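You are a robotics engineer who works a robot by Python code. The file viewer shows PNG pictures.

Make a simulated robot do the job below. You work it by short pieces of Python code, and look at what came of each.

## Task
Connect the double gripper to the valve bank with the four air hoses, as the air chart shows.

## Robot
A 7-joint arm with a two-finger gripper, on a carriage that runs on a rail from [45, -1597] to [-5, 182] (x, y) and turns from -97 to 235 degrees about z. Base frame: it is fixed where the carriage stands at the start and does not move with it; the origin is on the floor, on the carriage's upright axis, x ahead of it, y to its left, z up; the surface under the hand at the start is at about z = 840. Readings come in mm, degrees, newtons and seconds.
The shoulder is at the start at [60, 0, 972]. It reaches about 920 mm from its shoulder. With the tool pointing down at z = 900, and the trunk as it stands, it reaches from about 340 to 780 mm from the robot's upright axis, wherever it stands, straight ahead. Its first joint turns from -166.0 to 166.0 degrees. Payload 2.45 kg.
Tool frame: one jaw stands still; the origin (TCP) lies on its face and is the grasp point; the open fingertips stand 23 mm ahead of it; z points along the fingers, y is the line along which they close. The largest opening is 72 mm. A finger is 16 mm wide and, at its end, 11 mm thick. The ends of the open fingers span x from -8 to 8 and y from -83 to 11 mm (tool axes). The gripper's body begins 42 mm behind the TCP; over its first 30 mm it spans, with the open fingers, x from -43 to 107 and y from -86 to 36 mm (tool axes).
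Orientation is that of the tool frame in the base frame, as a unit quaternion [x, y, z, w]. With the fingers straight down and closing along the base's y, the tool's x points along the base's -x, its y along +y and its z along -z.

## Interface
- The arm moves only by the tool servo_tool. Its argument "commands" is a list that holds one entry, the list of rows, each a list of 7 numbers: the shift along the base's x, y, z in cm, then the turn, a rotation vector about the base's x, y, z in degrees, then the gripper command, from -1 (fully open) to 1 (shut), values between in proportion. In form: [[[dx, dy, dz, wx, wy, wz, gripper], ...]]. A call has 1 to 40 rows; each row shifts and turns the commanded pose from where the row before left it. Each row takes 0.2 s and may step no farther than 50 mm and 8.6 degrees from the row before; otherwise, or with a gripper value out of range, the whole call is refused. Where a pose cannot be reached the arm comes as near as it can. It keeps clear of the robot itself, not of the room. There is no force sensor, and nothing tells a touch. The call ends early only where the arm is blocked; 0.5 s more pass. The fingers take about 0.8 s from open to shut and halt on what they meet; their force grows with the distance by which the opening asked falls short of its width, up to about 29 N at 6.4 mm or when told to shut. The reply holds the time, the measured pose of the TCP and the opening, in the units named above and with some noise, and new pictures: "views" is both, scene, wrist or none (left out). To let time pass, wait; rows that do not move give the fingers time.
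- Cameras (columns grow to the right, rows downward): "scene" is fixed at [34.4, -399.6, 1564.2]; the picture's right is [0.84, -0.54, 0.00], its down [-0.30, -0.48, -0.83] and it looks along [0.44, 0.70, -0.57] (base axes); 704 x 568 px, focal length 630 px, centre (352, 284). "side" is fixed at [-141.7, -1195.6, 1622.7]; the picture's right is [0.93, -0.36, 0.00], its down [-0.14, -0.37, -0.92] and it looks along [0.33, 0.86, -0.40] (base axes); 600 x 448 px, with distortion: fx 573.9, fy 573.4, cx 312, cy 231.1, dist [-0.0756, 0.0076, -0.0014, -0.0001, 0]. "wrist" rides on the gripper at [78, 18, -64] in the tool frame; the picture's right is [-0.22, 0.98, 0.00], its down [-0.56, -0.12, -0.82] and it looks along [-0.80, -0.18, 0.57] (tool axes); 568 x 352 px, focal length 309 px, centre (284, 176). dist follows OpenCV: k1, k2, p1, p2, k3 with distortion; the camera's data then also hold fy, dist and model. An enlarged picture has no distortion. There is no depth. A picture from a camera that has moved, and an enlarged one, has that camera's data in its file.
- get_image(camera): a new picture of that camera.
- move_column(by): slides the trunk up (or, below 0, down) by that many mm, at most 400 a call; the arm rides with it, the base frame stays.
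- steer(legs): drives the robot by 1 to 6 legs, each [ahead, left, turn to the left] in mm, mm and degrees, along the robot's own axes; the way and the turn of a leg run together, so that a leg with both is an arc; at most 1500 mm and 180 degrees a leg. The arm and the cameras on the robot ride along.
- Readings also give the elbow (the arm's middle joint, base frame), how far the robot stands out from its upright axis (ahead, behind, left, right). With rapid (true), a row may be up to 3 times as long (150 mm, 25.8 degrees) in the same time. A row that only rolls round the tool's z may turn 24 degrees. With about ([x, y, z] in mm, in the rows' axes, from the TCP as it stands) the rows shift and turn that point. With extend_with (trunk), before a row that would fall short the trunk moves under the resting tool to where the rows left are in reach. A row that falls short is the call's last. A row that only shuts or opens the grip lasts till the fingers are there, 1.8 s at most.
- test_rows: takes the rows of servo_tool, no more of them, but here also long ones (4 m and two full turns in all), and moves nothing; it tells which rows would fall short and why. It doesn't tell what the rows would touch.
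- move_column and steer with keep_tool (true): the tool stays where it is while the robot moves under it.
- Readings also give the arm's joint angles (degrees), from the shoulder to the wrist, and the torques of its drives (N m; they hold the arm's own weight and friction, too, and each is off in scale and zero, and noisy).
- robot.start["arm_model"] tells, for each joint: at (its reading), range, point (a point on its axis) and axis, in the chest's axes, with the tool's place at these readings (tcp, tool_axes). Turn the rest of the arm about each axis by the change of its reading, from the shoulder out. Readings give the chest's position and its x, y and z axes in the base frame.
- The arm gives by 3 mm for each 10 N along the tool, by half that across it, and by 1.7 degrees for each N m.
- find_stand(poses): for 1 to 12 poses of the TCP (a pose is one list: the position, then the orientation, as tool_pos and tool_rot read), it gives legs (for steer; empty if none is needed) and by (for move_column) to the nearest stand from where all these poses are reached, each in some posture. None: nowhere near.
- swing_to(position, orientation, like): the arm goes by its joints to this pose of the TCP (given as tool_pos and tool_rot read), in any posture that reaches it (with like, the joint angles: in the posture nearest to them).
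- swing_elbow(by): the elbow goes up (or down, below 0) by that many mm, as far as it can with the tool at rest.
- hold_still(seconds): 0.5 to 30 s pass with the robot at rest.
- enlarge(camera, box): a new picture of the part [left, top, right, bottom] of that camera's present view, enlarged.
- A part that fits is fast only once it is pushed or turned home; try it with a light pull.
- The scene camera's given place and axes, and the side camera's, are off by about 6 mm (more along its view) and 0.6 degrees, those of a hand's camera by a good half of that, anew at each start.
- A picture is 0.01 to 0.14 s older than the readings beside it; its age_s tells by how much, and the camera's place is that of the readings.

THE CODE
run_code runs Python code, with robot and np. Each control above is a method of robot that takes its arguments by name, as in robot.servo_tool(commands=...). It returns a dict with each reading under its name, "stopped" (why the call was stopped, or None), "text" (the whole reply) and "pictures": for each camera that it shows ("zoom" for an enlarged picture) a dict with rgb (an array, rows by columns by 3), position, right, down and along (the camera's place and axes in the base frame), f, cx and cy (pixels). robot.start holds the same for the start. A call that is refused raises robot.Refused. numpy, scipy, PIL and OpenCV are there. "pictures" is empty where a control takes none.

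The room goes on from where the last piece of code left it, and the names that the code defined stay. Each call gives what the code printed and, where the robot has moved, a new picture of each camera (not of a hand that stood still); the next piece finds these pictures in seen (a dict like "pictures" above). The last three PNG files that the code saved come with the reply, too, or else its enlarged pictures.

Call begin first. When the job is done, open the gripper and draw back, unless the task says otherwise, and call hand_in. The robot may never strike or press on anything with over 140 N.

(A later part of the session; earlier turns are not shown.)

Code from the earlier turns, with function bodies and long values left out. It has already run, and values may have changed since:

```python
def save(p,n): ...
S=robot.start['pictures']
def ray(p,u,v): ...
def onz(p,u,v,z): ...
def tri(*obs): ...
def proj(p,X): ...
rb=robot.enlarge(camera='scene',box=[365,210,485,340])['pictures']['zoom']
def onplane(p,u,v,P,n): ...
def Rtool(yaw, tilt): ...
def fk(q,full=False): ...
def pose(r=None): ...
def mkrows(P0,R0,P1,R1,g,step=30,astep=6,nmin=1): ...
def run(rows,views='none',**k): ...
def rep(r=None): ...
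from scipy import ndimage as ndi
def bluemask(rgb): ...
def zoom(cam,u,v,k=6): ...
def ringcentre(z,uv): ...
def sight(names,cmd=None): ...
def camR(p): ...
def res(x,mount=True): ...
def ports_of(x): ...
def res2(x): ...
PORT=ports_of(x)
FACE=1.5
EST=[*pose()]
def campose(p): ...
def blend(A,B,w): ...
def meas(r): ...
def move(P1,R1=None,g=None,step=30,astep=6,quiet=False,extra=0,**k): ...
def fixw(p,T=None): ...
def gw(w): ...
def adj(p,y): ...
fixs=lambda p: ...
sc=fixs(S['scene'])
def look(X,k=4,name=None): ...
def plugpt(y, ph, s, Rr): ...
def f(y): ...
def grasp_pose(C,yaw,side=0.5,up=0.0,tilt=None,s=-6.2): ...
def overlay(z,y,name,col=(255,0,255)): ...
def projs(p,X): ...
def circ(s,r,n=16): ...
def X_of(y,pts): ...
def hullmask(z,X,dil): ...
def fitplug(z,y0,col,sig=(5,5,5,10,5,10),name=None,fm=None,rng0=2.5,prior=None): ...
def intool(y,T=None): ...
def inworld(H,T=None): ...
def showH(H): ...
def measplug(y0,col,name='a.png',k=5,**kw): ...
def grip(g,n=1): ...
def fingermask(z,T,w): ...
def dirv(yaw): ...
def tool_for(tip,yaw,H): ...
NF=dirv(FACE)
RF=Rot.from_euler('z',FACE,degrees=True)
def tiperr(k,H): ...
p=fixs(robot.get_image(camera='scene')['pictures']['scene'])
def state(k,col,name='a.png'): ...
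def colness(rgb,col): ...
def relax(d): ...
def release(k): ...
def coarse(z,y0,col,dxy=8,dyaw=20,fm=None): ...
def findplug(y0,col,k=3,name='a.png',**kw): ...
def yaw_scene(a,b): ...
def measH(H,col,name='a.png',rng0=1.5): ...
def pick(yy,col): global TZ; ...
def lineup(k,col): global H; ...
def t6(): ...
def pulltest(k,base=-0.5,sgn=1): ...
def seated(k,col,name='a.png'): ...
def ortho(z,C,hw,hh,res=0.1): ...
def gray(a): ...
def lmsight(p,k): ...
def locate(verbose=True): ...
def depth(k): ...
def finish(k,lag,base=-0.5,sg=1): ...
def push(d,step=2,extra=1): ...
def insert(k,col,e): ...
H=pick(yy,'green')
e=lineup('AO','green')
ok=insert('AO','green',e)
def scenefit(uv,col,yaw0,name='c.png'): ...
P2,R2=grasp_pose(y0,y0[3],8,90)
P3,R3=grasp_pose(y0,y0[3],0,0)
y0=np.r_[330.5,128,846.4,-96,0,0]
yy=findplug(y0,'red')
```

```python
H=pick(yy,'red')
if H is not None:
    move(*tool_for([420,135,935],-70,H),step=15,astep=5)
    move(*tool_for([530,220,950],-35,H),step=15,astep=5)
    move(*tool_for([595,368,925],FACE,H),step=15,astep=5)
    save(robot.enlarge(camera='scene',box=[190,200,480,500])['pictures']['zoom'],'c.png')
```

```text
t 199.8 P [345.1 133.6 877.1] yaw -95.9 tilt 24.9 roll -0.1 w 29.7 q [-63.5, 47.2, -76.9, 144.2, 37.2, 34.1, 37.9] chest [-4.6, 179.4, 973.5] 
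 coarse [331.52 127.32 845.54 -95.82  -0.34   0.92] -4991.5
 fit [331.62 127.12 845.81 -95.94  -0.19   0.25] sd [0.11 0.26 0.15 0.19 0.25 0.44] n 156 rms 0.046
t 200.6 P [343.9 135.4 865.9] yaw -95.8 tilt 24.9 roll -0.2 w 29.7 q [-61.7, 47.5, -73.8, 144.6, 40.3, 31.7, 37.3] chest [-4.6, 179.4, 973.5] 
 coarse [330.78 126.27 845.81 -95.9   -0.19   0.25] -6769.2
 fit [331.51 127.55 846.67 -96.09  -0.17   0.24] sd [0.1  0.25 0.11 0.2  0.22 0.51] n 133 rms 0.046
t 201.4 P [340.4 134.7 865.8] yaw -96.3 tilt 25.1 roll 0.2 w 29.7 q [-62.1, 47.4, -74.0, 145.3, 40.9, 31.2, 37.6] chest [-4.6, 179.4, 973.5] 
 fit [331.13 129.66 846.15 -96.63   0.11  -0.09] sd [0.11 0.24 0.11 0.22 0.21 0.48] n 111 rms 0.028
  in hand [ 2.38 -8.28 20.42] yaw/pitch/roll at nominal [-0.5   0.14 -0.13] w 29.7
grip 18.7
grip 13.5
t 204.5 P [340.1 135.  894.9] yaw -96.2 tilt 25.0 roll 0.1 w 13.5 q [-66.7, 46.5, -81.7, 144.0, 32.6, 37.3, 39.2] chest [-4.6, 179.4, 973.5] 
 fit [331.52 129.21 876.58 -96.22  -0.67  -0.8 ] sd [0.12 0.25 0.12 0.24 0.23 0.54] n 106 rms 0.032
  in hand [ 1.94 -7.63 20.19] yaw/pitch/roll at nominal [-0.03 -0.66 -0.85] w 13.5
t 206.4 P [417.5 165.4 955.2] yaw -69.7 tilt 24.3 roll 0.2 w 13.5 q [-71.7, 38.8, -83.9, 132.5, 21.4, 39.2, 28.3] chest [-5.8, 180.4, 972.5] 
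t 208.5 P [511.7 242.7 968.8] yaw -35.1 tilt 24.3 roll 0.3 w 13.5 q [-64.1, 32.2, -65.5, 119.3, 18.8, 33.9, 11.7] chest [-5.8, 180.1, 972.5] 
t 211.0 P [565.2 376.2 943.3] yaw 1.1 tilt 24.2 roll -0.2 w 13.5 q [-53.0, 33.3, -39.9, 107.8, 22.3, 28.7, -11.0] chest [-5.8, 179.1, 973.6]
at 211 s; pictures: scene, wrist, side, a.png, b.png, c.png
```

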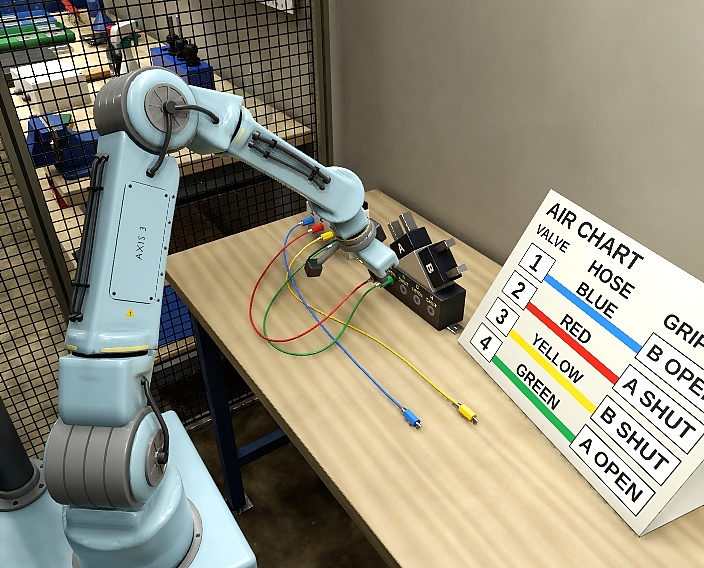

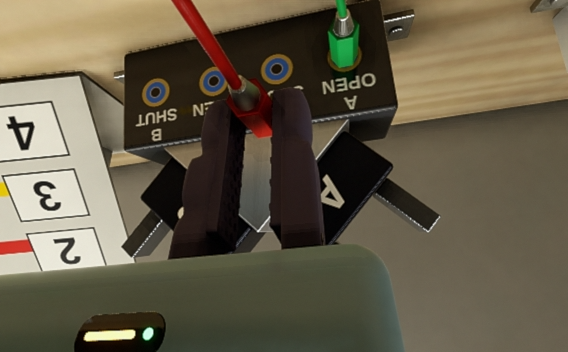

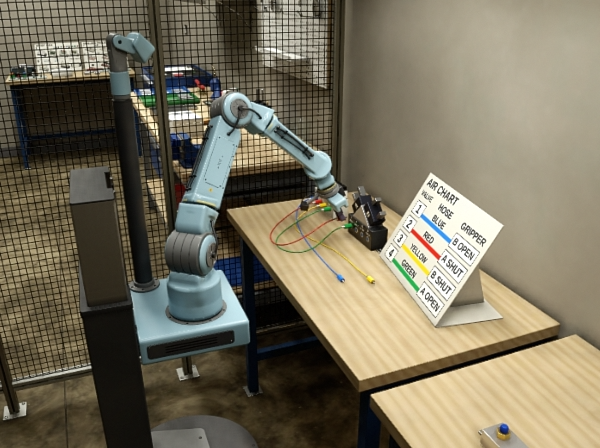

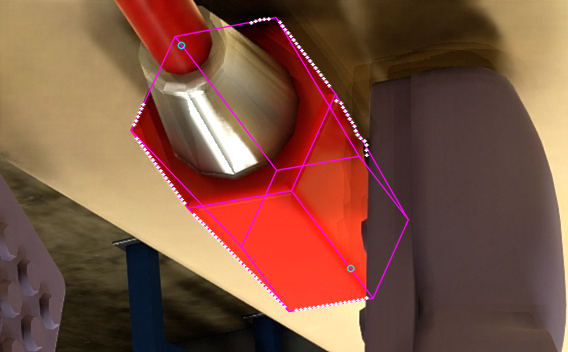

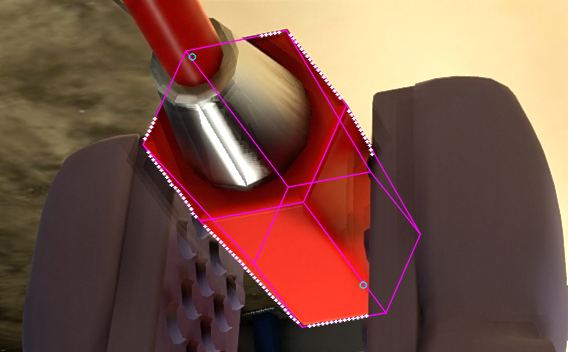

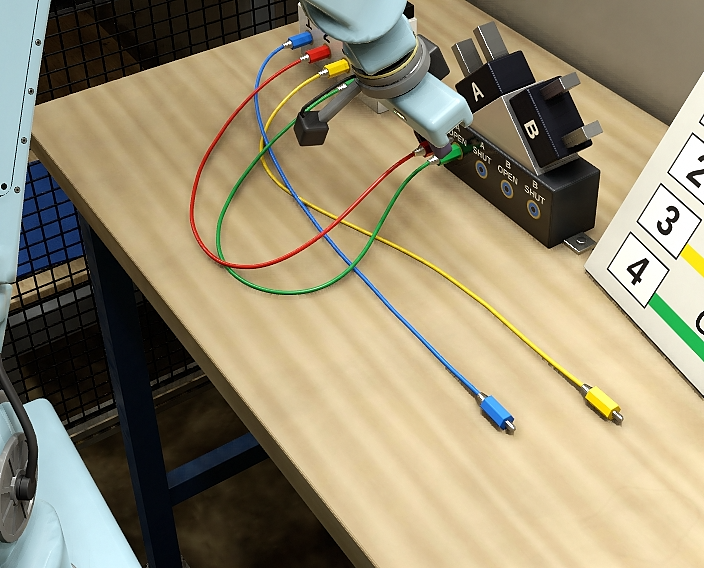

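```python
locate();pw=fixw(robot.get_image(camera='wrist')['pictures']['wrist'])
for a,b in [((347,121),(217,232)),((262,232),(306,178))]:
    X,er=tri((pw,*a),(fixs(rb),*b));print(RF.inv().apply(X-PORT['AS']),er)
e=lineup('AS','red')
P,R=tool_for(PORT['AS']+10.5*NF,FACE,H)
for t in [(-43,0,-42),(-43,0,-72)]: print(RF.inv().apply(P+R.apply(t)-PORT['AS']))
```

```text
locate ['AS', 'BO', 'BS', 'LAO', 'LBS'] [-0.18  0.77  0.02 -0.02 -0.01 -0.02] chi 3.5
[ 4.95 36.76 37.39] [0.31, 0.31]
[  6.11 -18.81  93.7 ] [0.69, 0.69]
t 212.2 P [574.8 374.7 893.5] yaw 1.8 tilt 24.2 roll -0.2 w 13.5 q [-46.8, 37.5, -32.4, 108.4, 28.0, 21.2, -13.2] chest [-5.9, 179.1, 973.6] 
  locate ['BS', 'LAO', 'LBS'] [ 0.06 -0.32  0.28 -0.05 -0.01  0.01] chi 0.5
 fit [581.16 367.68 875.14   0.88   0.55  -2.37] sd [0.28 0.1  0.13 0.26 0.25 0.59] n 104 rms 0.048
  in hand [ 2.33 -7.45 19.77] yaw/pitch/roll at nominal [-0.81 -0.14 -2.21] w 13.5
  tip-port (ahead,left,up) [-24.74  -1.17   0.39] yaw -0.62 pitch 0.55
t 213.2 P [589.8 375.9 892.8] yaw 2.1 tilt 25.0 roll -0.1 w 13.5 q [-45.2, 38.5, -31.6, 106.0, 27.9, 21.5, -13.8] chest [-5.8, 179.1, 973.6] 
  locate ['BS', 'LAO', 'LBS'] [-0.3  -0.34  0.54 -0.01 -0.01 -0.01] chi 0.6
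  tip-port (ahead,left,up) [-10.24  -0.43   0.56] yaw -0.04 pitch -0.03
t 214.0 P [595.9 376.6 892.5] yaw 2.2 tilt 25.0 roll -0.1 w 13.5 q [-44.7, 39.3, -31.4, 104.7, 27.7, 22.2, -14.0] chest [-5.8, 179.2, 973.6] 
  locate ['BS', 'LAO', 'LBS'] [-0.56 -0.01 -0.53 -0.02 -0.   -0.  ] chi 0.7
  tip-port (ahead,left,up) [-3.77 -0.02 -0.87] yaw -0.03 pitch -0.02
[ 2.55  7.66 75.11]
[-10.06   7.48 102.33]
at 214 s; pictures: scene, wrist, side, a.png, b.png
```

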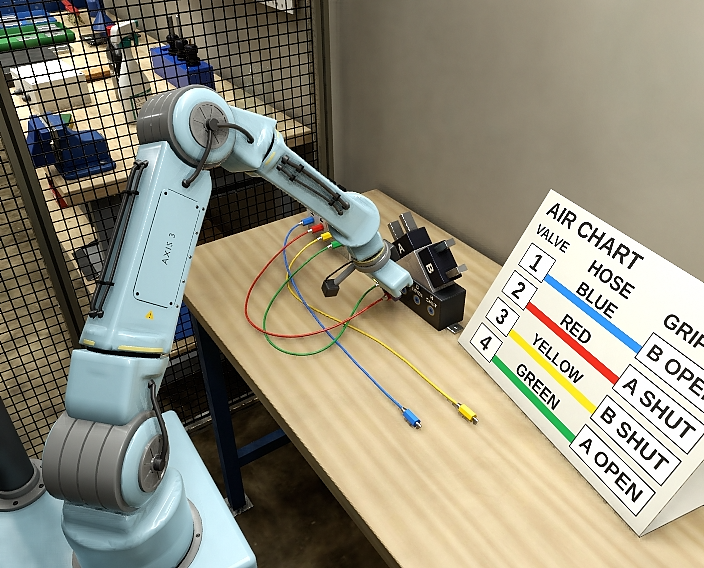

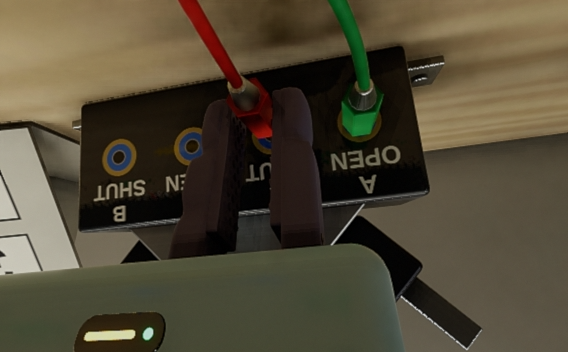

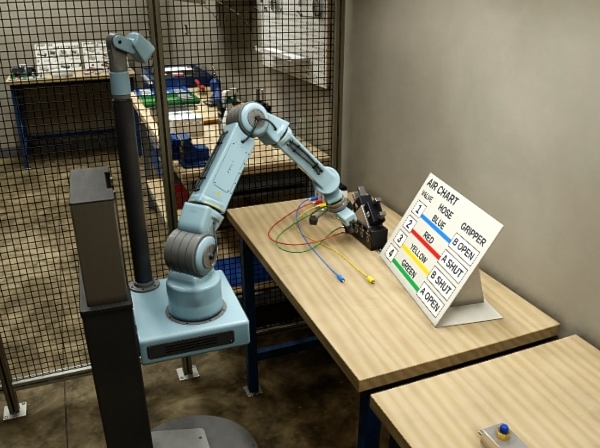

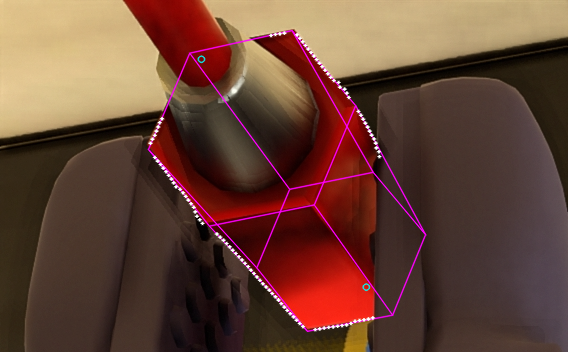

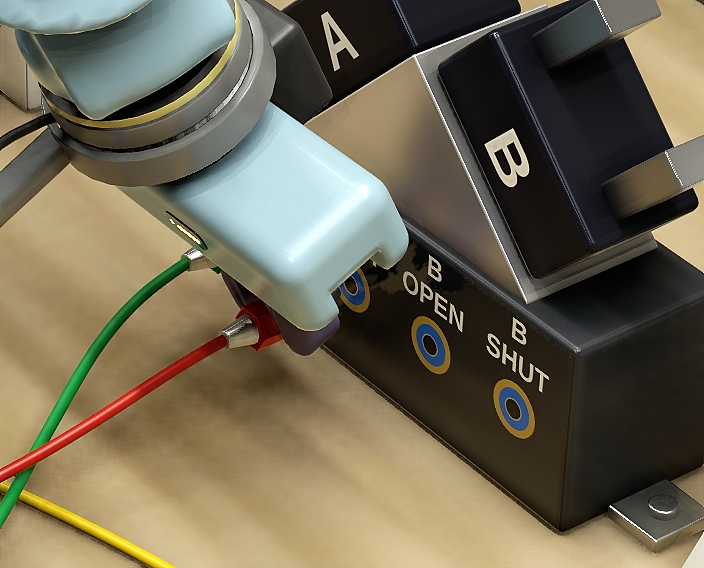

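```python
ok=insert('AS','red',e);print(ok)
h=measH(H,'red')
```

```text
push [1.   0.02 0.7 ] torq [-0.52, -15.43, -4.19, -4.83, 0.0, -0.54, 0.02] w 13.5
    tip [-2.16  0.23  0.05]
push [ 4.76 -0.16 -0.03] torq [-0.42, -15.76, -4.44, -5.44, -0.05, -0.75, 0.01] w 13.5
    tip [ 1.97 -0.39  0.02]
push [5. 0. 0.] torq [-0.14, -16.56, -4.76, -7.42, 0.04, -1.91, -0.04] w 13.5
    tip [ 4.69 -0.43  0.01]
push [4. 0. 0.] torq [0.75, -16.56, -4.87, -8.0, 0.09, -2.4, -0.12] w 13.5
    tip [ 7.67 -0.38  0.  ]
push [3. 0. 0.] torq [-0.02, -17.02, -5.7, -8.62, 0.03, -2.89, -0.16] w 13.5
    tip [10.44 -0.35 -0.01]
push [1.5 0.  0. ] torq [1.11, -17.46, -6.51, -9.08, 0.08, -3.51, -0.07] w 13.5
    tip [10.39 -0.38 -0.04]
push [1.5 0.  0. ] torq [1.73, -17.38, -6.8, -10.41, 0.1, -4.06, -0.11] w 13.5
    tip [10.4  -0.38 -0.05]
home 10.40 load -3.5 lag 7.2
push [-7.2  0.   0. ] torq [-0.66, -16.41, -2.98, -5.78, 0.09, -0.94, -0.11] w 13.5
push [-1.3  0.   0. ] torq [-1.28, -16.13, -2.25, -4.67, 0.06, -0.27, -0.04] w 13.5
push [-1.3  0.   0. ] torq [-0.81, -16.41, -2.38, -3.43, 0.05, 0.35, -0.08] w 13.5
push [-1.3  0.   0. ] torq [-1.76, -15.8, -2.02, -3.19, 0.01, 0.79, -0.03] w 13.5
    tip [10.31 -0.32  0.12]
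push [9.4 0.  0. ] torq [1.33, -16.55, -5.88, -9.28, 0.03, -3.45, -0.11] w 13.5
    tip [10.32 -0.33  0.06]
push [-4.5  0.   0. ] torq [-0.41, -16.3, -3.51, -5.89, 0.13, -1.19, -0.1] w 13.5
push [-1.  0.  0.] torq [-0.37, -16.1, -3.17, -4.82, 0.03, -0.56, -0.09] w 13.5
    tip [10.42 -0.32  0.05]
under pull 10.31 (1.3 Nm), again 10.32, at rest 10.42
True
 fit [615.21 369.53 875.03   1.13   0.35  -0.75] sd [0.27 0.09 0.12 0.25 0.25 0.54] n 100 rms 0.039
  in hand [ 3.09 -7.09 18.86] yaw/pitch/roll at nominal [-1.14  0.34 -0.79] w 13.5
at 224 s; pictures: scene, wrist, side, b.png, a.png
```

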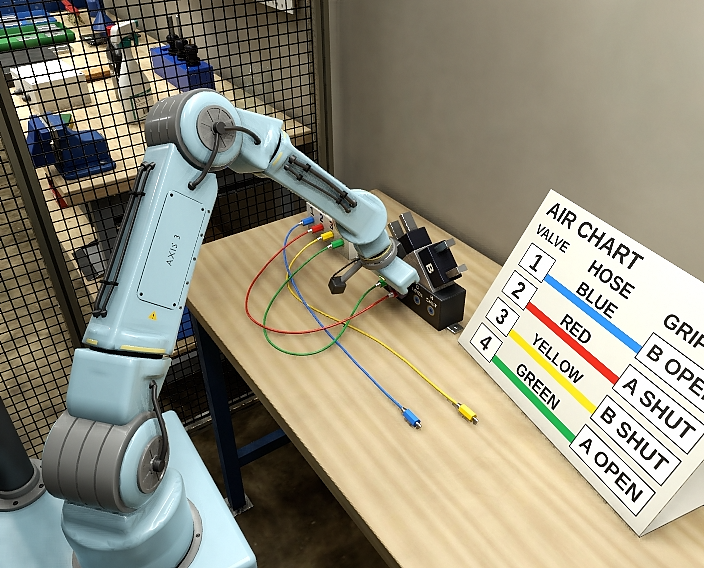

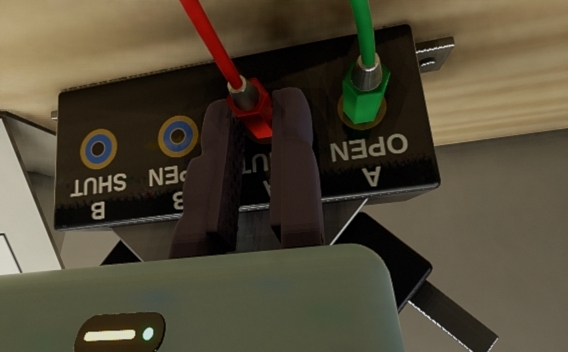

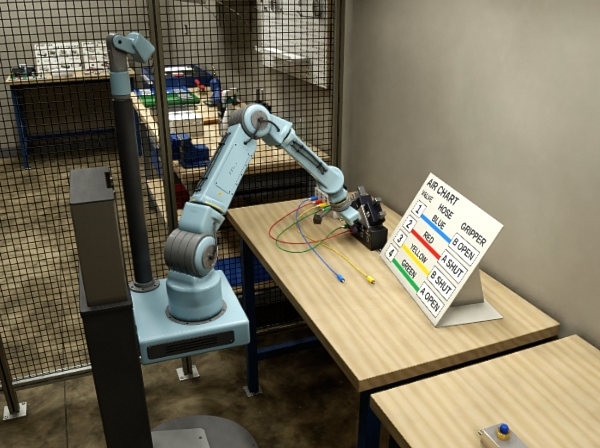

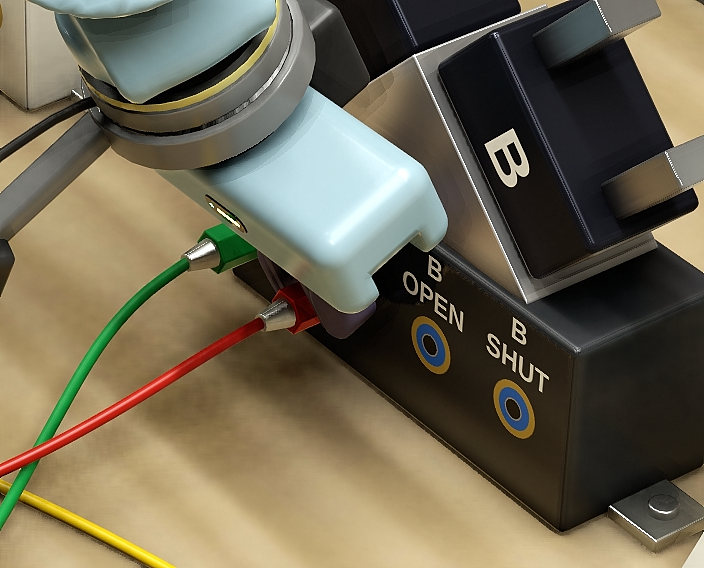

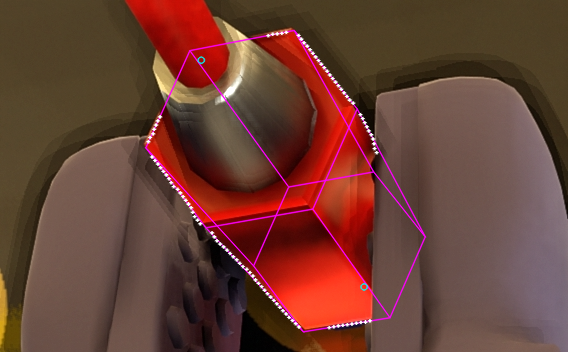

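```python
release('AS')
save(zoom('scene',*proj(p,PORT['AS'])),'b.png')
move([510,290,990],Rtool(-25,20),g=gw(30))
_gp=grasp_pose
def grasp_pose(C,yaw,side=0.5,up=0.0,tilt=None,s=-7.2): return _gp(C,yaw,side,up,tilt,s)
y0=np.r_[462.5,121,846.4,-90,0,0];TZ=840
move(*grasp_pose(y0,y0[3],8,90),step=25);move(*grasp_pose(y0,y0[3],8,30),step=20)
yy=findplug(y0,'blue')
```

```text
grip 20.2
push [0.  2.8 0. ] torq [-0.3, -15.73, -4.17, -4.35, -0.03, -0.48, -0.04] w 20.2
t 227.2 P [596.2 378.7 916.2] yaw 2.4 tilt 25.1 roll 0.1 w 20.2 q [-46.4, 37.6, -33.7, 103.4, 24.4, 26.0, -12.8] chest [-4.8, 179.8, 972.6] 
t 228.2 P [571.4 379.4 941.4] yaw 2.3 tilt 25.1 roll -0.0 w 20.2 q [-50.9, 33.3, -37.1, 107.1, 21.8, 27.0, -10.7] chest [-4.7, 179.9, 972.6] 
t 229.7 P [511. 290. 991.] yaw -24.7 tilt 20.1 roll 0.1 w 30.2 q [-65.3, 28.2, -61.2, 115.1, 12.4, 40.8, 8.0] chest [-6.0, 179.1, 973.6] 
t 232.3 P [478.2 130.7 953.6] yaw -90.2 tilt 24.7 roll 0.1 w 30.2 q [-56.4, 48.3, -79.6, 117.9, 18.0, 55.3, 38.8] chest [-6.1, 179.1, 974.0] 
t 233.3 P [478.  128.9 894.9] yaw -90.2 tilt 24.7 roll 0.0 w 30.2 q [-52.5, 52.1, -72.2, 120.8, 27.0, 46.8, 38.9] chest [-6.1, 178.9, 974.0] 
 coarse [463.36 123.41 846.4  -89.17   0.     0.  ] -3302.3
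 fit [463.45 123.04 846.43 -90.15   0.5   -0.42] sd [0.15 0.46 0.34 0.22 0.52 0.56] n 169 rms 0.053
at 233 s; pictures: scene, wrist, side, b.png, a.png
```

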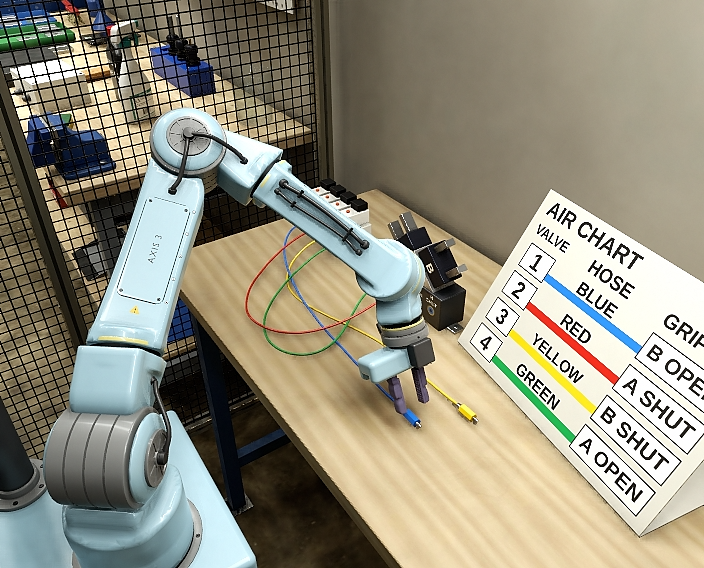

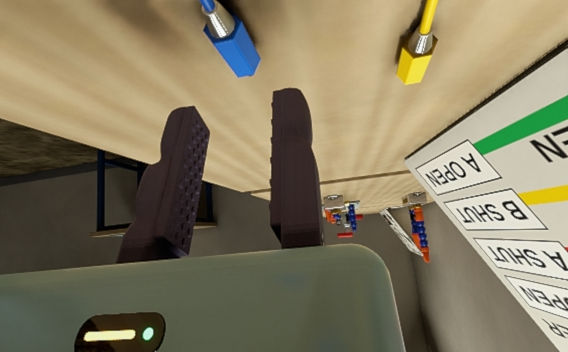

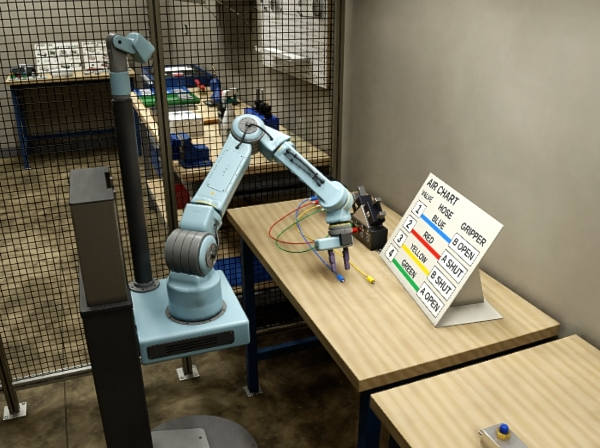

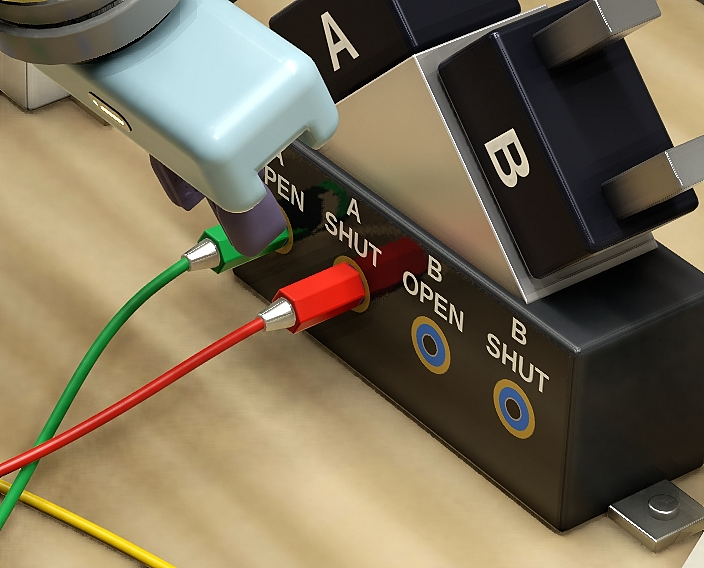

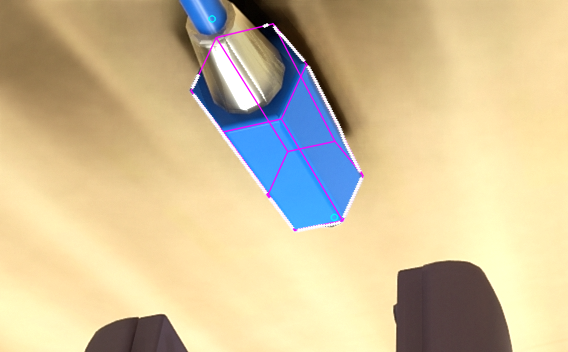

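```python
H=pick(yy,'blue')
if H is not None:
    move(*tool_for([500,165,895],-60,H),step=15,astep=5)
    move(*tool_for([555,250,900],-20,H),step=15,astep=5)
    move(*tool_for([590,328,890],FACE,H),step=15,astep=5)
    save(robot.enlarge(camera='scene',box=[190,200,480,500])['pictures']['zoom'],'c.png')
```

```text
t 234.0 P [475.2 132.8 877.3] yaw -90.3 tilt 25.1 roll -0.3 w 30.2 q [-52.4, 53.5, -70.3, 121.8, 29.4, 44.6, 39.4] chest [-6.1, 178.9, 974.0] 
 coarse [463.62 122.52 846.43 -89.48   0.5   -0.42] -4605.6
 fit [463.68 122.19 846.55 -90.05   0.36  -0.54] sd [0.08 0.24 0.13 0.18 0.23 0.49] n 143 rms 0.036
t 234.7 P [474.3 133.1 867. ] yaw -90.3 tilt 25.1 roll -0.3 w 30.2 q [-51.8, 54.6, -69.3, 122.1, 31.7, 43.7, 38.6] chest [-5.3, 180.5, 973.8] 
 coarse [463.   122.19 846.55 -89.48   0.36  -0.54] -6252.5
 fit [463.01 121.59 846.43 -89.76   0.12   0.01] sd [0.08 0.24 0.1  0.18 0.21 0.46] n 132 rms 0.032
t 235.6 P [471.1 131.1 865.7] yaw -89.8 tilt 25.1 roll -0.3 w 30.2 q [-51.7, 54.2, -69.0, 123.0, 32.3, 42.3, 37.9] chest [-5.4, 180.5, 973.8] 
 fit [462.59 123.1  846.43 -90.     0.2   -0.02] sd [0.09 0.26 0.12 0.23 0.22 0.5 ] n 99 rms 0.015
  in hand [ 0.62 -8.14 20.89] yaw/pitch/roll at nominal [-0.24  0.23  0.04] w 30.2
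grip 18.4
grip 13.5
t 238.3 P [471.3 132.8 895.5] yaw -89.8 tilt 25.1 roll -0.3 w 13.5 q [-53.8, 52.1, -73.0, 122.0, 27.2, 46.5, 38.5] chest [-5.2, 180.6, 973.7] 
 fit [463.29 123.7  876.71 -89.46   0.32   0.14] sd [0.1  0.29 0.13 0.26 0.25 0.54] n 95 rms 0.030
  in hand [ 0.47 -7.45 20.88] yaw/pitch/roll at nominal [0.28 0.4  0.32] w 13.5
t 239.8 P [491.4 196.6 913.7] yaw -60.1 tilt 25.6 roll 0.1 w 13.5 q [-60.4, 42.7, -67.2, 123.4, 26.4, 33.0, 26.4] chest [-5.3, 180.5, 973.7] 
t 242.0 P [527.5 267.8 919.9] yaw -20.0 tilt 25.4 roll 0.2 w 13.5 q [-50.6, 30.9, -44.8, 121.3, 23.7, 17.9, 3.9] chest [-5.3, 180.6, 973.8] 
t 243.5 P [556.5 333.2 908.6] yaw 1.0 tilt 25.2 roll 0.4 w 13.5 q [-39.8, 31.1, -26.6, 114.8, 22.0, 15.9, -9.6] chest [-5.4, 180.4, 973.8]
at 243 s; pictures: scene, wrist, side, a.png, b.png, c.png
```

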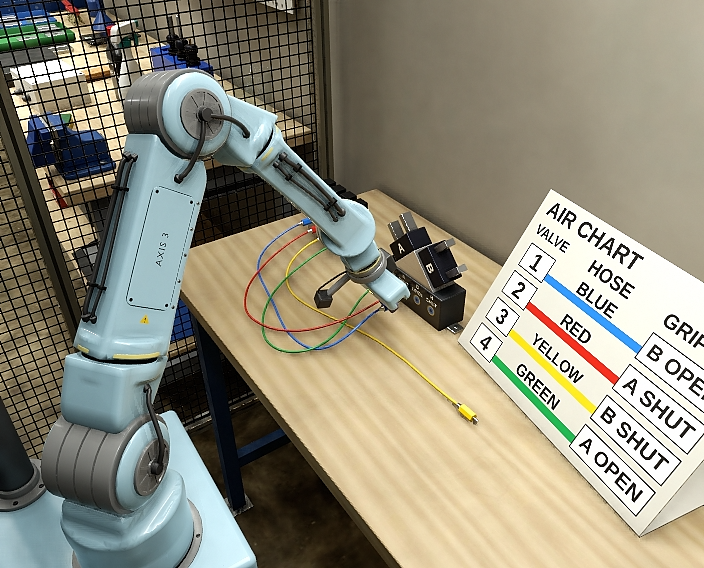

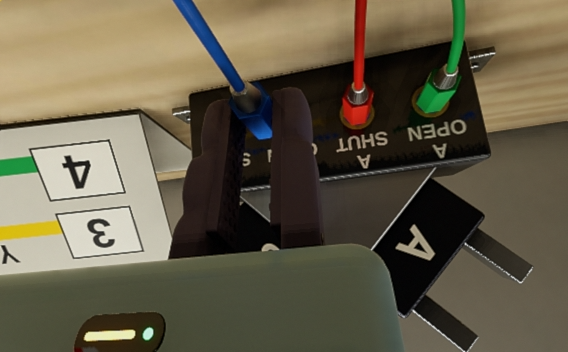

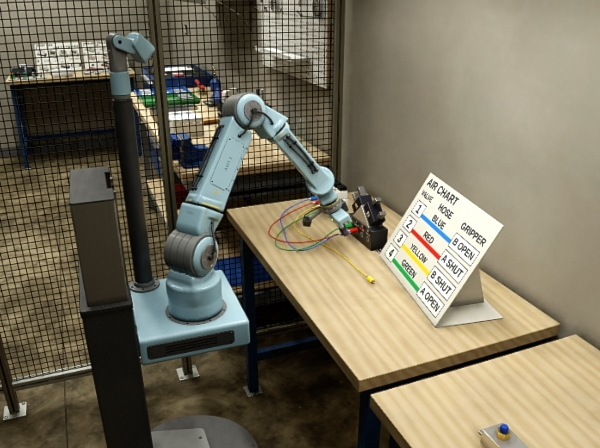

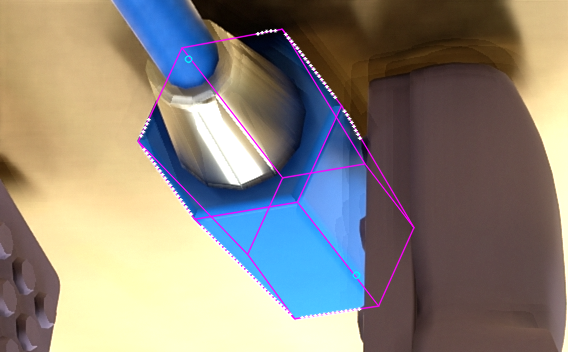

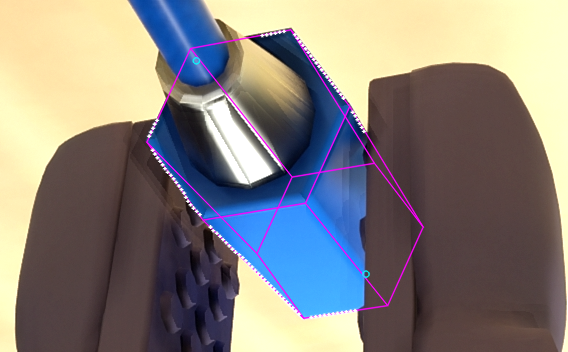

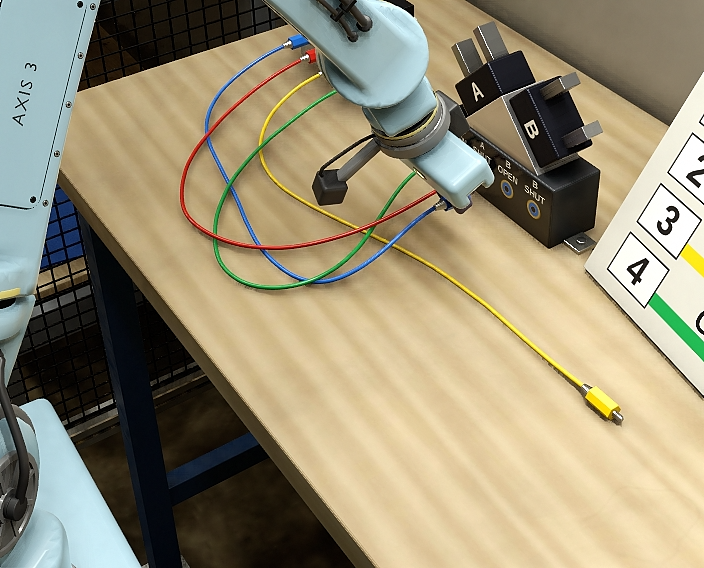

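```python
e=lineup('BO','blue')
```

```text
t 244.3 P [574.4 335.1 893.6] yaw 1.1 tilt 25.3 roll -0.3 w 13.5 q [-38.2, 34.3, -25.3, 112.1, 22.6, 15.2, -9.7] chest [-5.4, 180.5, 973.8] 
  locate ['LAO', 'LAS'] [ 0.52 -0.5  -0.2  -0.03  0.   -0.01] chi 1.0
 fit [582.42 327.99 874.52   0.15  -0.15  -1.2 ] sd [0.32 0.11 0.14 0.25 0.26 0.57] n 101 rms 0.048
  in hand [ 0.76 -7.46 20.48] yaw/pitch/roll at nominal [-1.04  0.22 -1.11] w 13.5
  tip-port (ahead,left,up) [-24.55  -1.18   0.06] yaw -1.35 pitch -0.15
t 245.1 P [586.9 336.7 893.3] yaw 2.4 tilt 25.3 roll -0.2 w 13.5 q [-37.4, 35.6, -25.5, 109.5, 24.5, 17.1, -13.9] chest [-5.6, 179.1, 970.3] 
  locate ['LAO', 'LAS'] [-0.38  0.58 -0.33 -0.03  0.    0.01] chi 1.0
  tip-port (ahead,left,up) [-10.42   0.79  -0.45] yaw -0.02 pitch -0.02
t 245.8 P [595.4 336.4 893. ] yaw 2.4 tilt 25.4 roll -0.2 w 13.5 q [-36.9, 36.2, -25.5, 107.9, 24.1, 18.1, -14.1] chest [-5.7, 179.0, 970.3] 
  locate ['LAO', 'LAS'] [ 0.19 -0.02  0.4  -0.02 -0.    0.  ] chi 0.6
  tip-port (ahead,left,up) [-2.87 -0.05  0.51] yaw -0.03 pitch -0.05
at 246 s; pictures: scene, wrist, side, a.png, b.png
```

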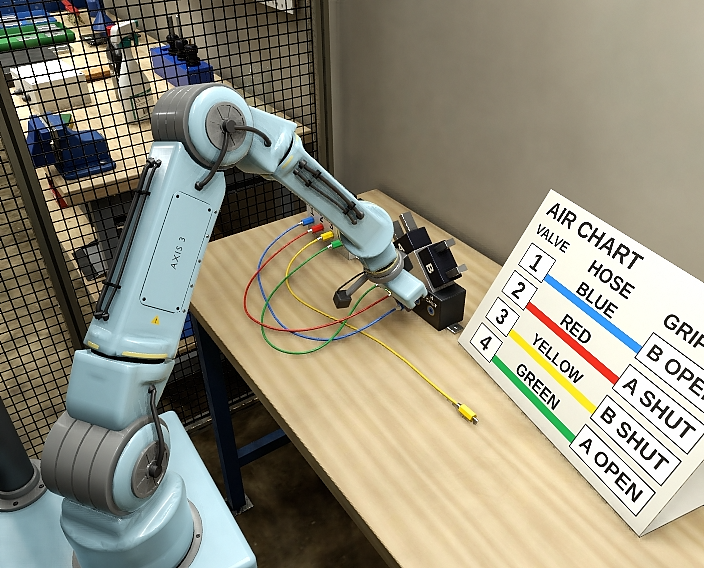

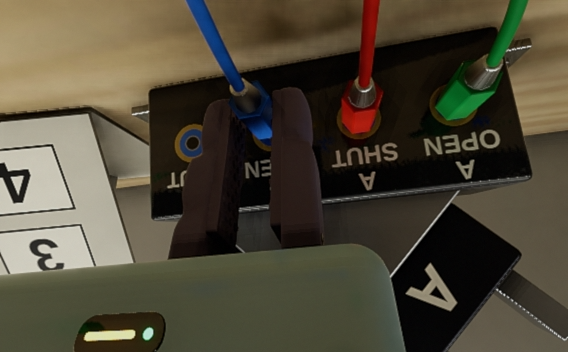

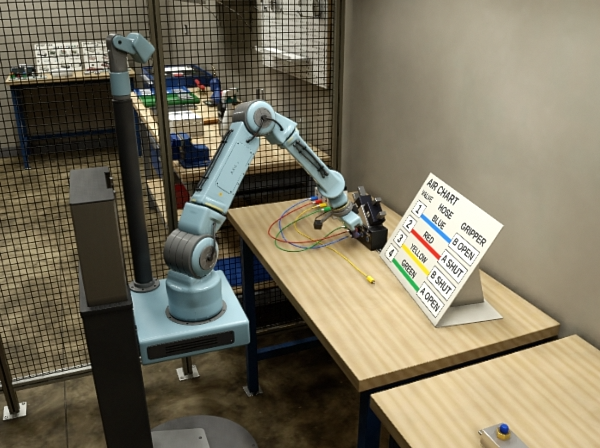

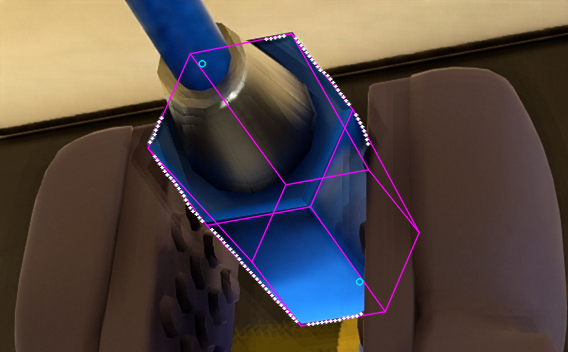

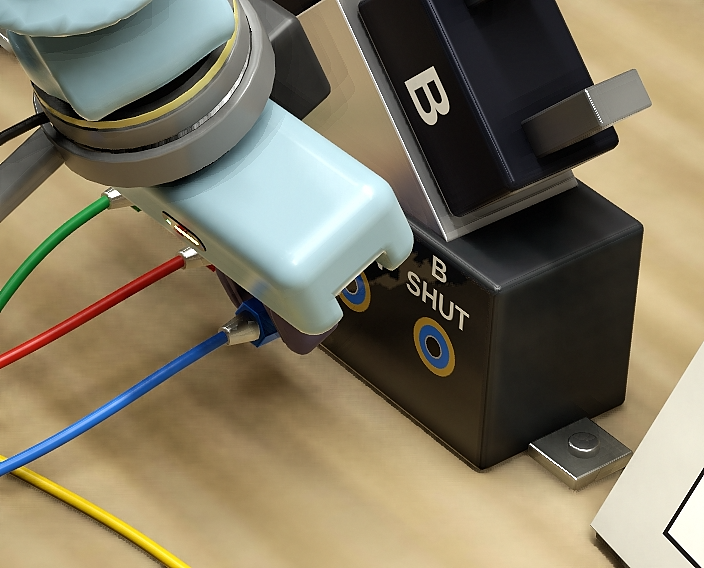

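```python
ok=insert('BO','blue',e);print(ok)
h=measH(H,'blue')
```

```text
push [ 1.    0.04 -0.41] torq [0.3, -15.59, -2.8, -4.25, 0.01, -0.64, -0.08] w 13.5
    tip [-1.42  0.34  0.49]
push [ 4.02 -0.24 -0.34] torq [-0.09, -14.79, -2.53, -5.22, 0.05, -0.68, -0.06] w 13.5
    tip [ 1.89 -0.41 -0.02]
push [5. 0. 0.] torq [0.26, -15.85, -3.19, -6.5, 0.05, -1.7, -0.05] w 13.5
    tip [ 4.56 -0.46  0.01]
push [4. 0. 0.] torq [0.59, -15.75, -4.52, -8.3, -0.04, -2.71, -0.1] w 13.5
    tip [ 6.16 -0.44 -0.  ]
push [3. 0. 0.] torq [1.12, -16.11, -4.43, -7.66, 0.04, -2.43, -0.08] w 13.5
    tip [10.15 -0.37  0.03]
push [1.5 0.  0. ] torq [0.72, -16.49, -5.01, -8.77, 0.05, -2.92, -0.11] w 13.5
    tip [10.37 -0.4  -0.03]
push [1.5 0.  0. ] torq [0.94, -16.55, -4.8, -9.91, 0.05, -3.59, -0.13] w 13.5
    tip [10.4  -0.41 -0.05]
home 10.40 load -2.9 lag 7.2
push [-7.2  0.   0. ] torq [0.49, -15.92, -2.83, -4.78, -0.01, -0.74, -0.04] w 13.5
push [-1.3  0.   0. ] torq [-1.51, -15.98, -1.82, -3.48, 0.08, 0.33, -0.04] w 13.5
    tip [10.33 -0.35  0.06]
push [6.8 0.  0. ] torq [0.16, -16.56, -3.77, -8.62, 0.06, -2.83, -0.11] w 13.5
    tip [10.36 -0.39  0.02]
push [-4.5  0.   0. ] torq [-1.11, -14.81, -1.83, -5.26, 0.05, -0.62, -0.03] w 13.5
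    tip [10.35 -0.36  0.04]
under pull 10.33 (1.0 Nm), again 10.36, at rest 10.35
True
 fit [616.28 329.58 875.13   2.07  -0.54   0.  ] sd [0.3  0.09 0.13 0.27 0.29 0.54] n 95 rms 0.042
  in hand [ 1.42 -7.01 19.53] yaw/pitch/roll at nominal [-0.47 -0.29 -0.06] w 13.5
at 254 s; pictures: scene, wrist, side, b.png, a.png
```

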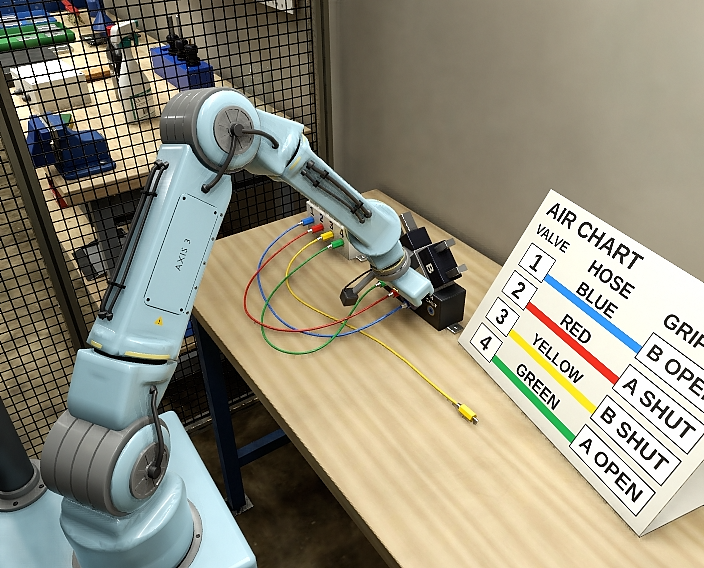

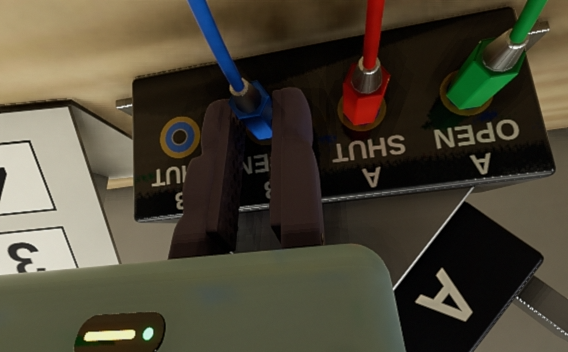

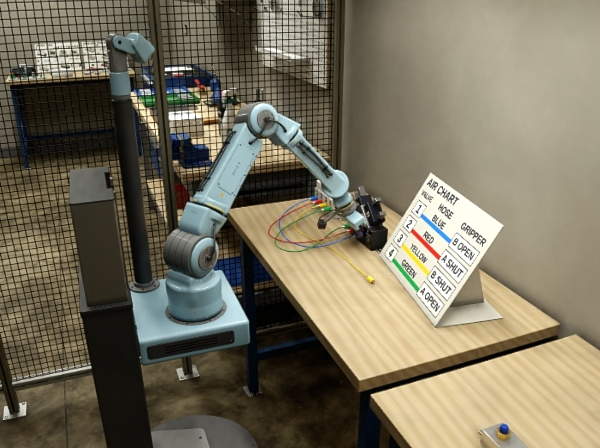

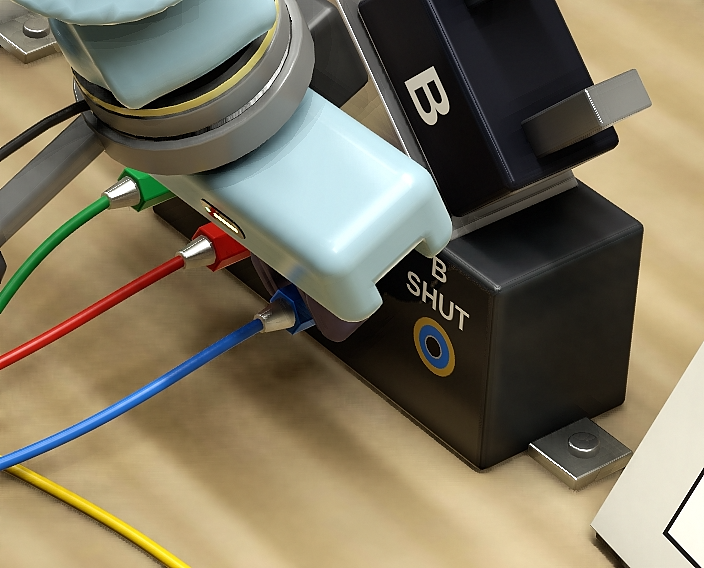

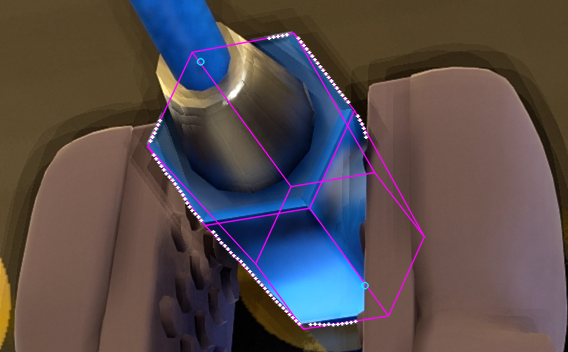

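```python
release('BO')
save(zoom('scene',*proj(p,PORT['BO'])),'b.png')
print('chart foot',onz(sc,459,342,841),onz(sc,640,536,841))
move([510,260,990],Rtool(-25,20),g=gw(30))
y0=np.r_[540.5,84,846.4,-89.5,0,0];TZ=840
move(*grasp_pose(y0,y0[3],7,90),step=25);move(*grasp_pose(y0,y0[3],7,28),step=20)
yy=findplug(y0,'yellow')
```

```text
grip 20.2
push [0.  2.8 0. ] torq [-0.22, -15.53, -3.28, -4.91, -0.1, -0.44, 0.0] w 20.2
t 256.9 P [595.5 339.  915.9] yaw 2.6 tilt 25.3 roll 0.0 w 20.2 q [-38.4, 34.4, -27.5, 106.8, 21.4, 21.8, -13.4] chest [-5.3, 180.2, 973.2] 
t 258.0 P [571.5 338.5 939.6] yaw 2.5 tilt 25.3 roll 0.0 w 20.2 q [-42.7, 30.0, -31.0, 110.4, 18.9, 23.1, -11.5] chest [-5.2, 180.2, 973.2] 
chart foot [644.06 224.02 841.  ] [ 585.38 -191.87  841.  ]
t 259.5 P [509.5 260.5 990.4] yaw -25.1 tilt 20.0 roll 0.2 w 29.6 q [-58.9, 24.5, -56.1, 116.6, 7.5, 38.2, 10.5] chest [-5.2, 180.4, 973.2] 
t 262.1 P [555.1  95.1 955. ] yaw -89.4 tilt 24.8 roll -0.1 w 29.6 q [-42.3, 50.1, -70.6, 102.4, 13.3, 59.9, 39.9] chest [-5.3, 180.2, 973.1] 
t 263.3 P [555.7  92.6 894.8] yaw -89.3 tilt 24.9 roll -0.1 w 29.6 q [-40.3, 55.1, -66.4, 105.4, 22.0, 52.2, 39.6] chest [-5.4, 180.2, 973.5] 
 coarse [540.53  84.69 846.4  -88.07   0.     0.  ] -3086.6
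 fit [539.66  82.06 845.19 -87.26  -1.19  -0.33] sd [0.09 0.29 0.19 0.21 0.32 0.5 ] n 138 rms 0.044
at 263 s; pictures: scene, wrist, side, b.png, a.png
```

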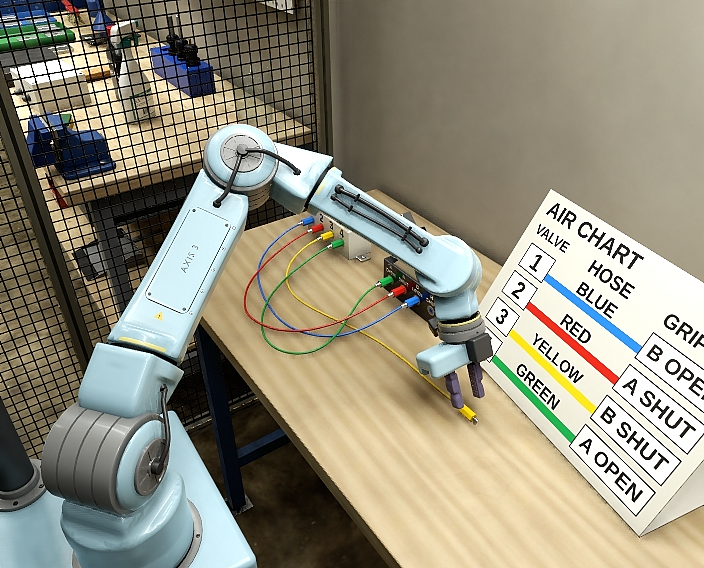

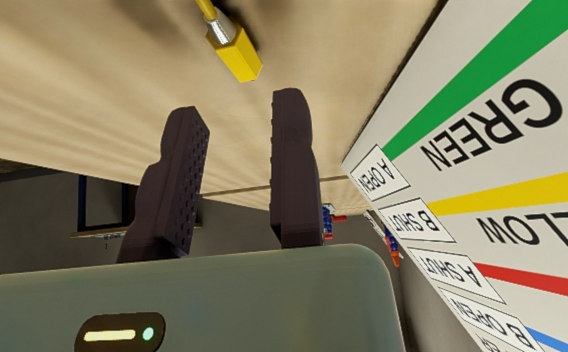

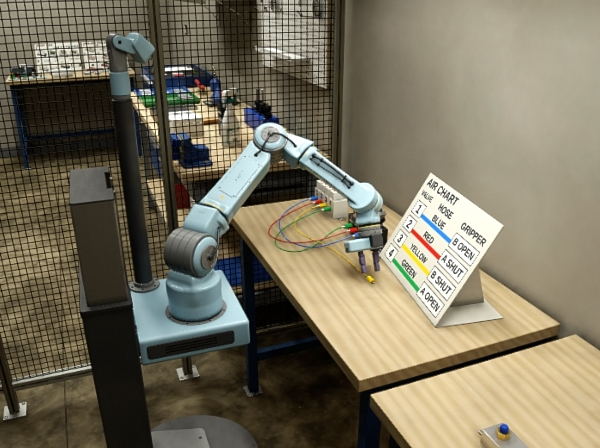

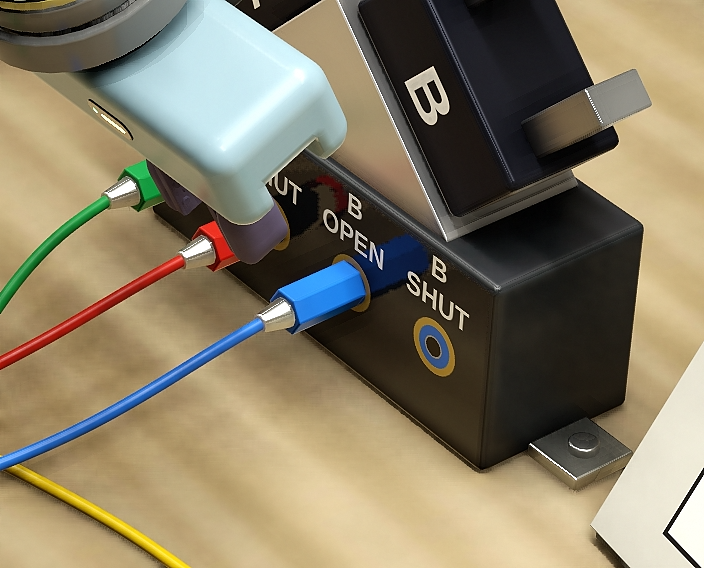

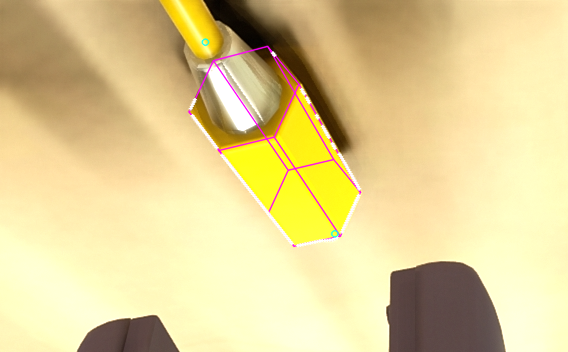

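```python
H=pick(yy,'yellow')
if H is not None:
    move(*tool_for([550,150,895],-60,H),step=15,astep=5)
    move(*tool_for([575,230,895],-22,H),step=15,astep=5)
    move(*tool_for([595,288,885],FACE,H),step=15,astep=5)
    save(robot.enlarge(camera='scene',box=[190,200,480,500])['pictures']['zoom'],'c.png')
```

```text
t 264.2 P [551.   92.4 877.2] yaw -87.4 tilt 24.8 roll -0.1 w 29.6 q [-39.7, 55.3, -64.4, 107.4, 24.6, 48.0, 38.4] chest [-5.2, 180.2, 973.5] 
 coarse [539.56  81.89 845.19 -87.65  -1.19  -0.33] -5004.5
 fit [539.76  82.24 845.65 -86.97  -1.18  -0.07] sd [0.08 0.3  0.15 0.18 0.26 0.5 ] n 132 rms 0.041
t 264.9 P [550.5  93.3 866. ] yaw -86.9 tilt 24.8 roll -0.3 w 29.6 q [-39.3, 55.9, -63.2, 108.0, 26.0, 46.1, 38.2] chest [-5.2, 180.3, 973.5] 
 coarse [539.54  81.36 845.65 -87.21  -1.18  -0.07] -6566.1
 fit [540.05  83.12 846.63 -87.61  -0.42  -0.04] sd [0.14 0.55 0.22 0.31 0.31 0.63] n 87 rms 0.029
t 265.4 P [547.3  93.2 865.4] yaw -87.3 tilt 24.7 roll -0.2 w 29.6 q [-39.5, 56.0, -63.3, 108.3, 26.2, 46.1, 38.5] chest [-5.3, 180.3, 973.5] 
 fit [539.19  83.09 846.55 -87.37  -0.58  -0.  ] sd [0.18 0.66 0.26 0.3  0.33 0.65] n 71 rms 0.017
  in hand [-0.61 -8.48 21.34] yaw/pitch/roll at nominal [ 0.18 -0.63  0.03] w 29.6
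grip 18.4
grip 13.5
t 268.2 P [548.4  91.8 895. ] yaw -87.5 tilt 25.1 roll 0.2 w 13.5 q [-41.0, 53.6, -66.2, 107.7, 22.6, 49.2, 38.6] chest [-5.2, 180.2, 973.4] 
 fit [540.53  84.6  876.87 -87.12   0.5   -0.12] sd [0.11 0.38 0.17 0.26 0.29 0.56] n 86 rms 0.041
  in hand [ 0.47 -7.3  20.08] yaw/pitch/roll at nominal [ 0.35  0.54 -0.24] w 13.5
t 270.0 P [541.  182.2 912.9] yaw -60.3 tilt 25.7 roll -0.0 w 13.5 q [-51.6, 44.3, -61.6, 114.4, 21.3, 35.9, 29.1] chest [-5.3, 180.3, 973.5] 
t 272.0 P [549.5 247.8 913.6] yaw -22.3 tilt 25.9 roll -0.4 w 13.5 q [-45.0, 32.5, -41.7, 118.2, 19.4, 18.1, 7.9] chest [-5.2, 180.3, 973.5] 
t 273.3 P [563.3 293.9 902.2] yaw 1.1 tilt 25.7 roll 0.2 w 13.5 q [-29.7, 29.9, -19.4, 116.5, 17.8, 12.1, -8.9] chest [-5.3, 180.2, 973.5]
at 273 s; pictures: scene, wrist, side, a.png, b.png, c.png
```

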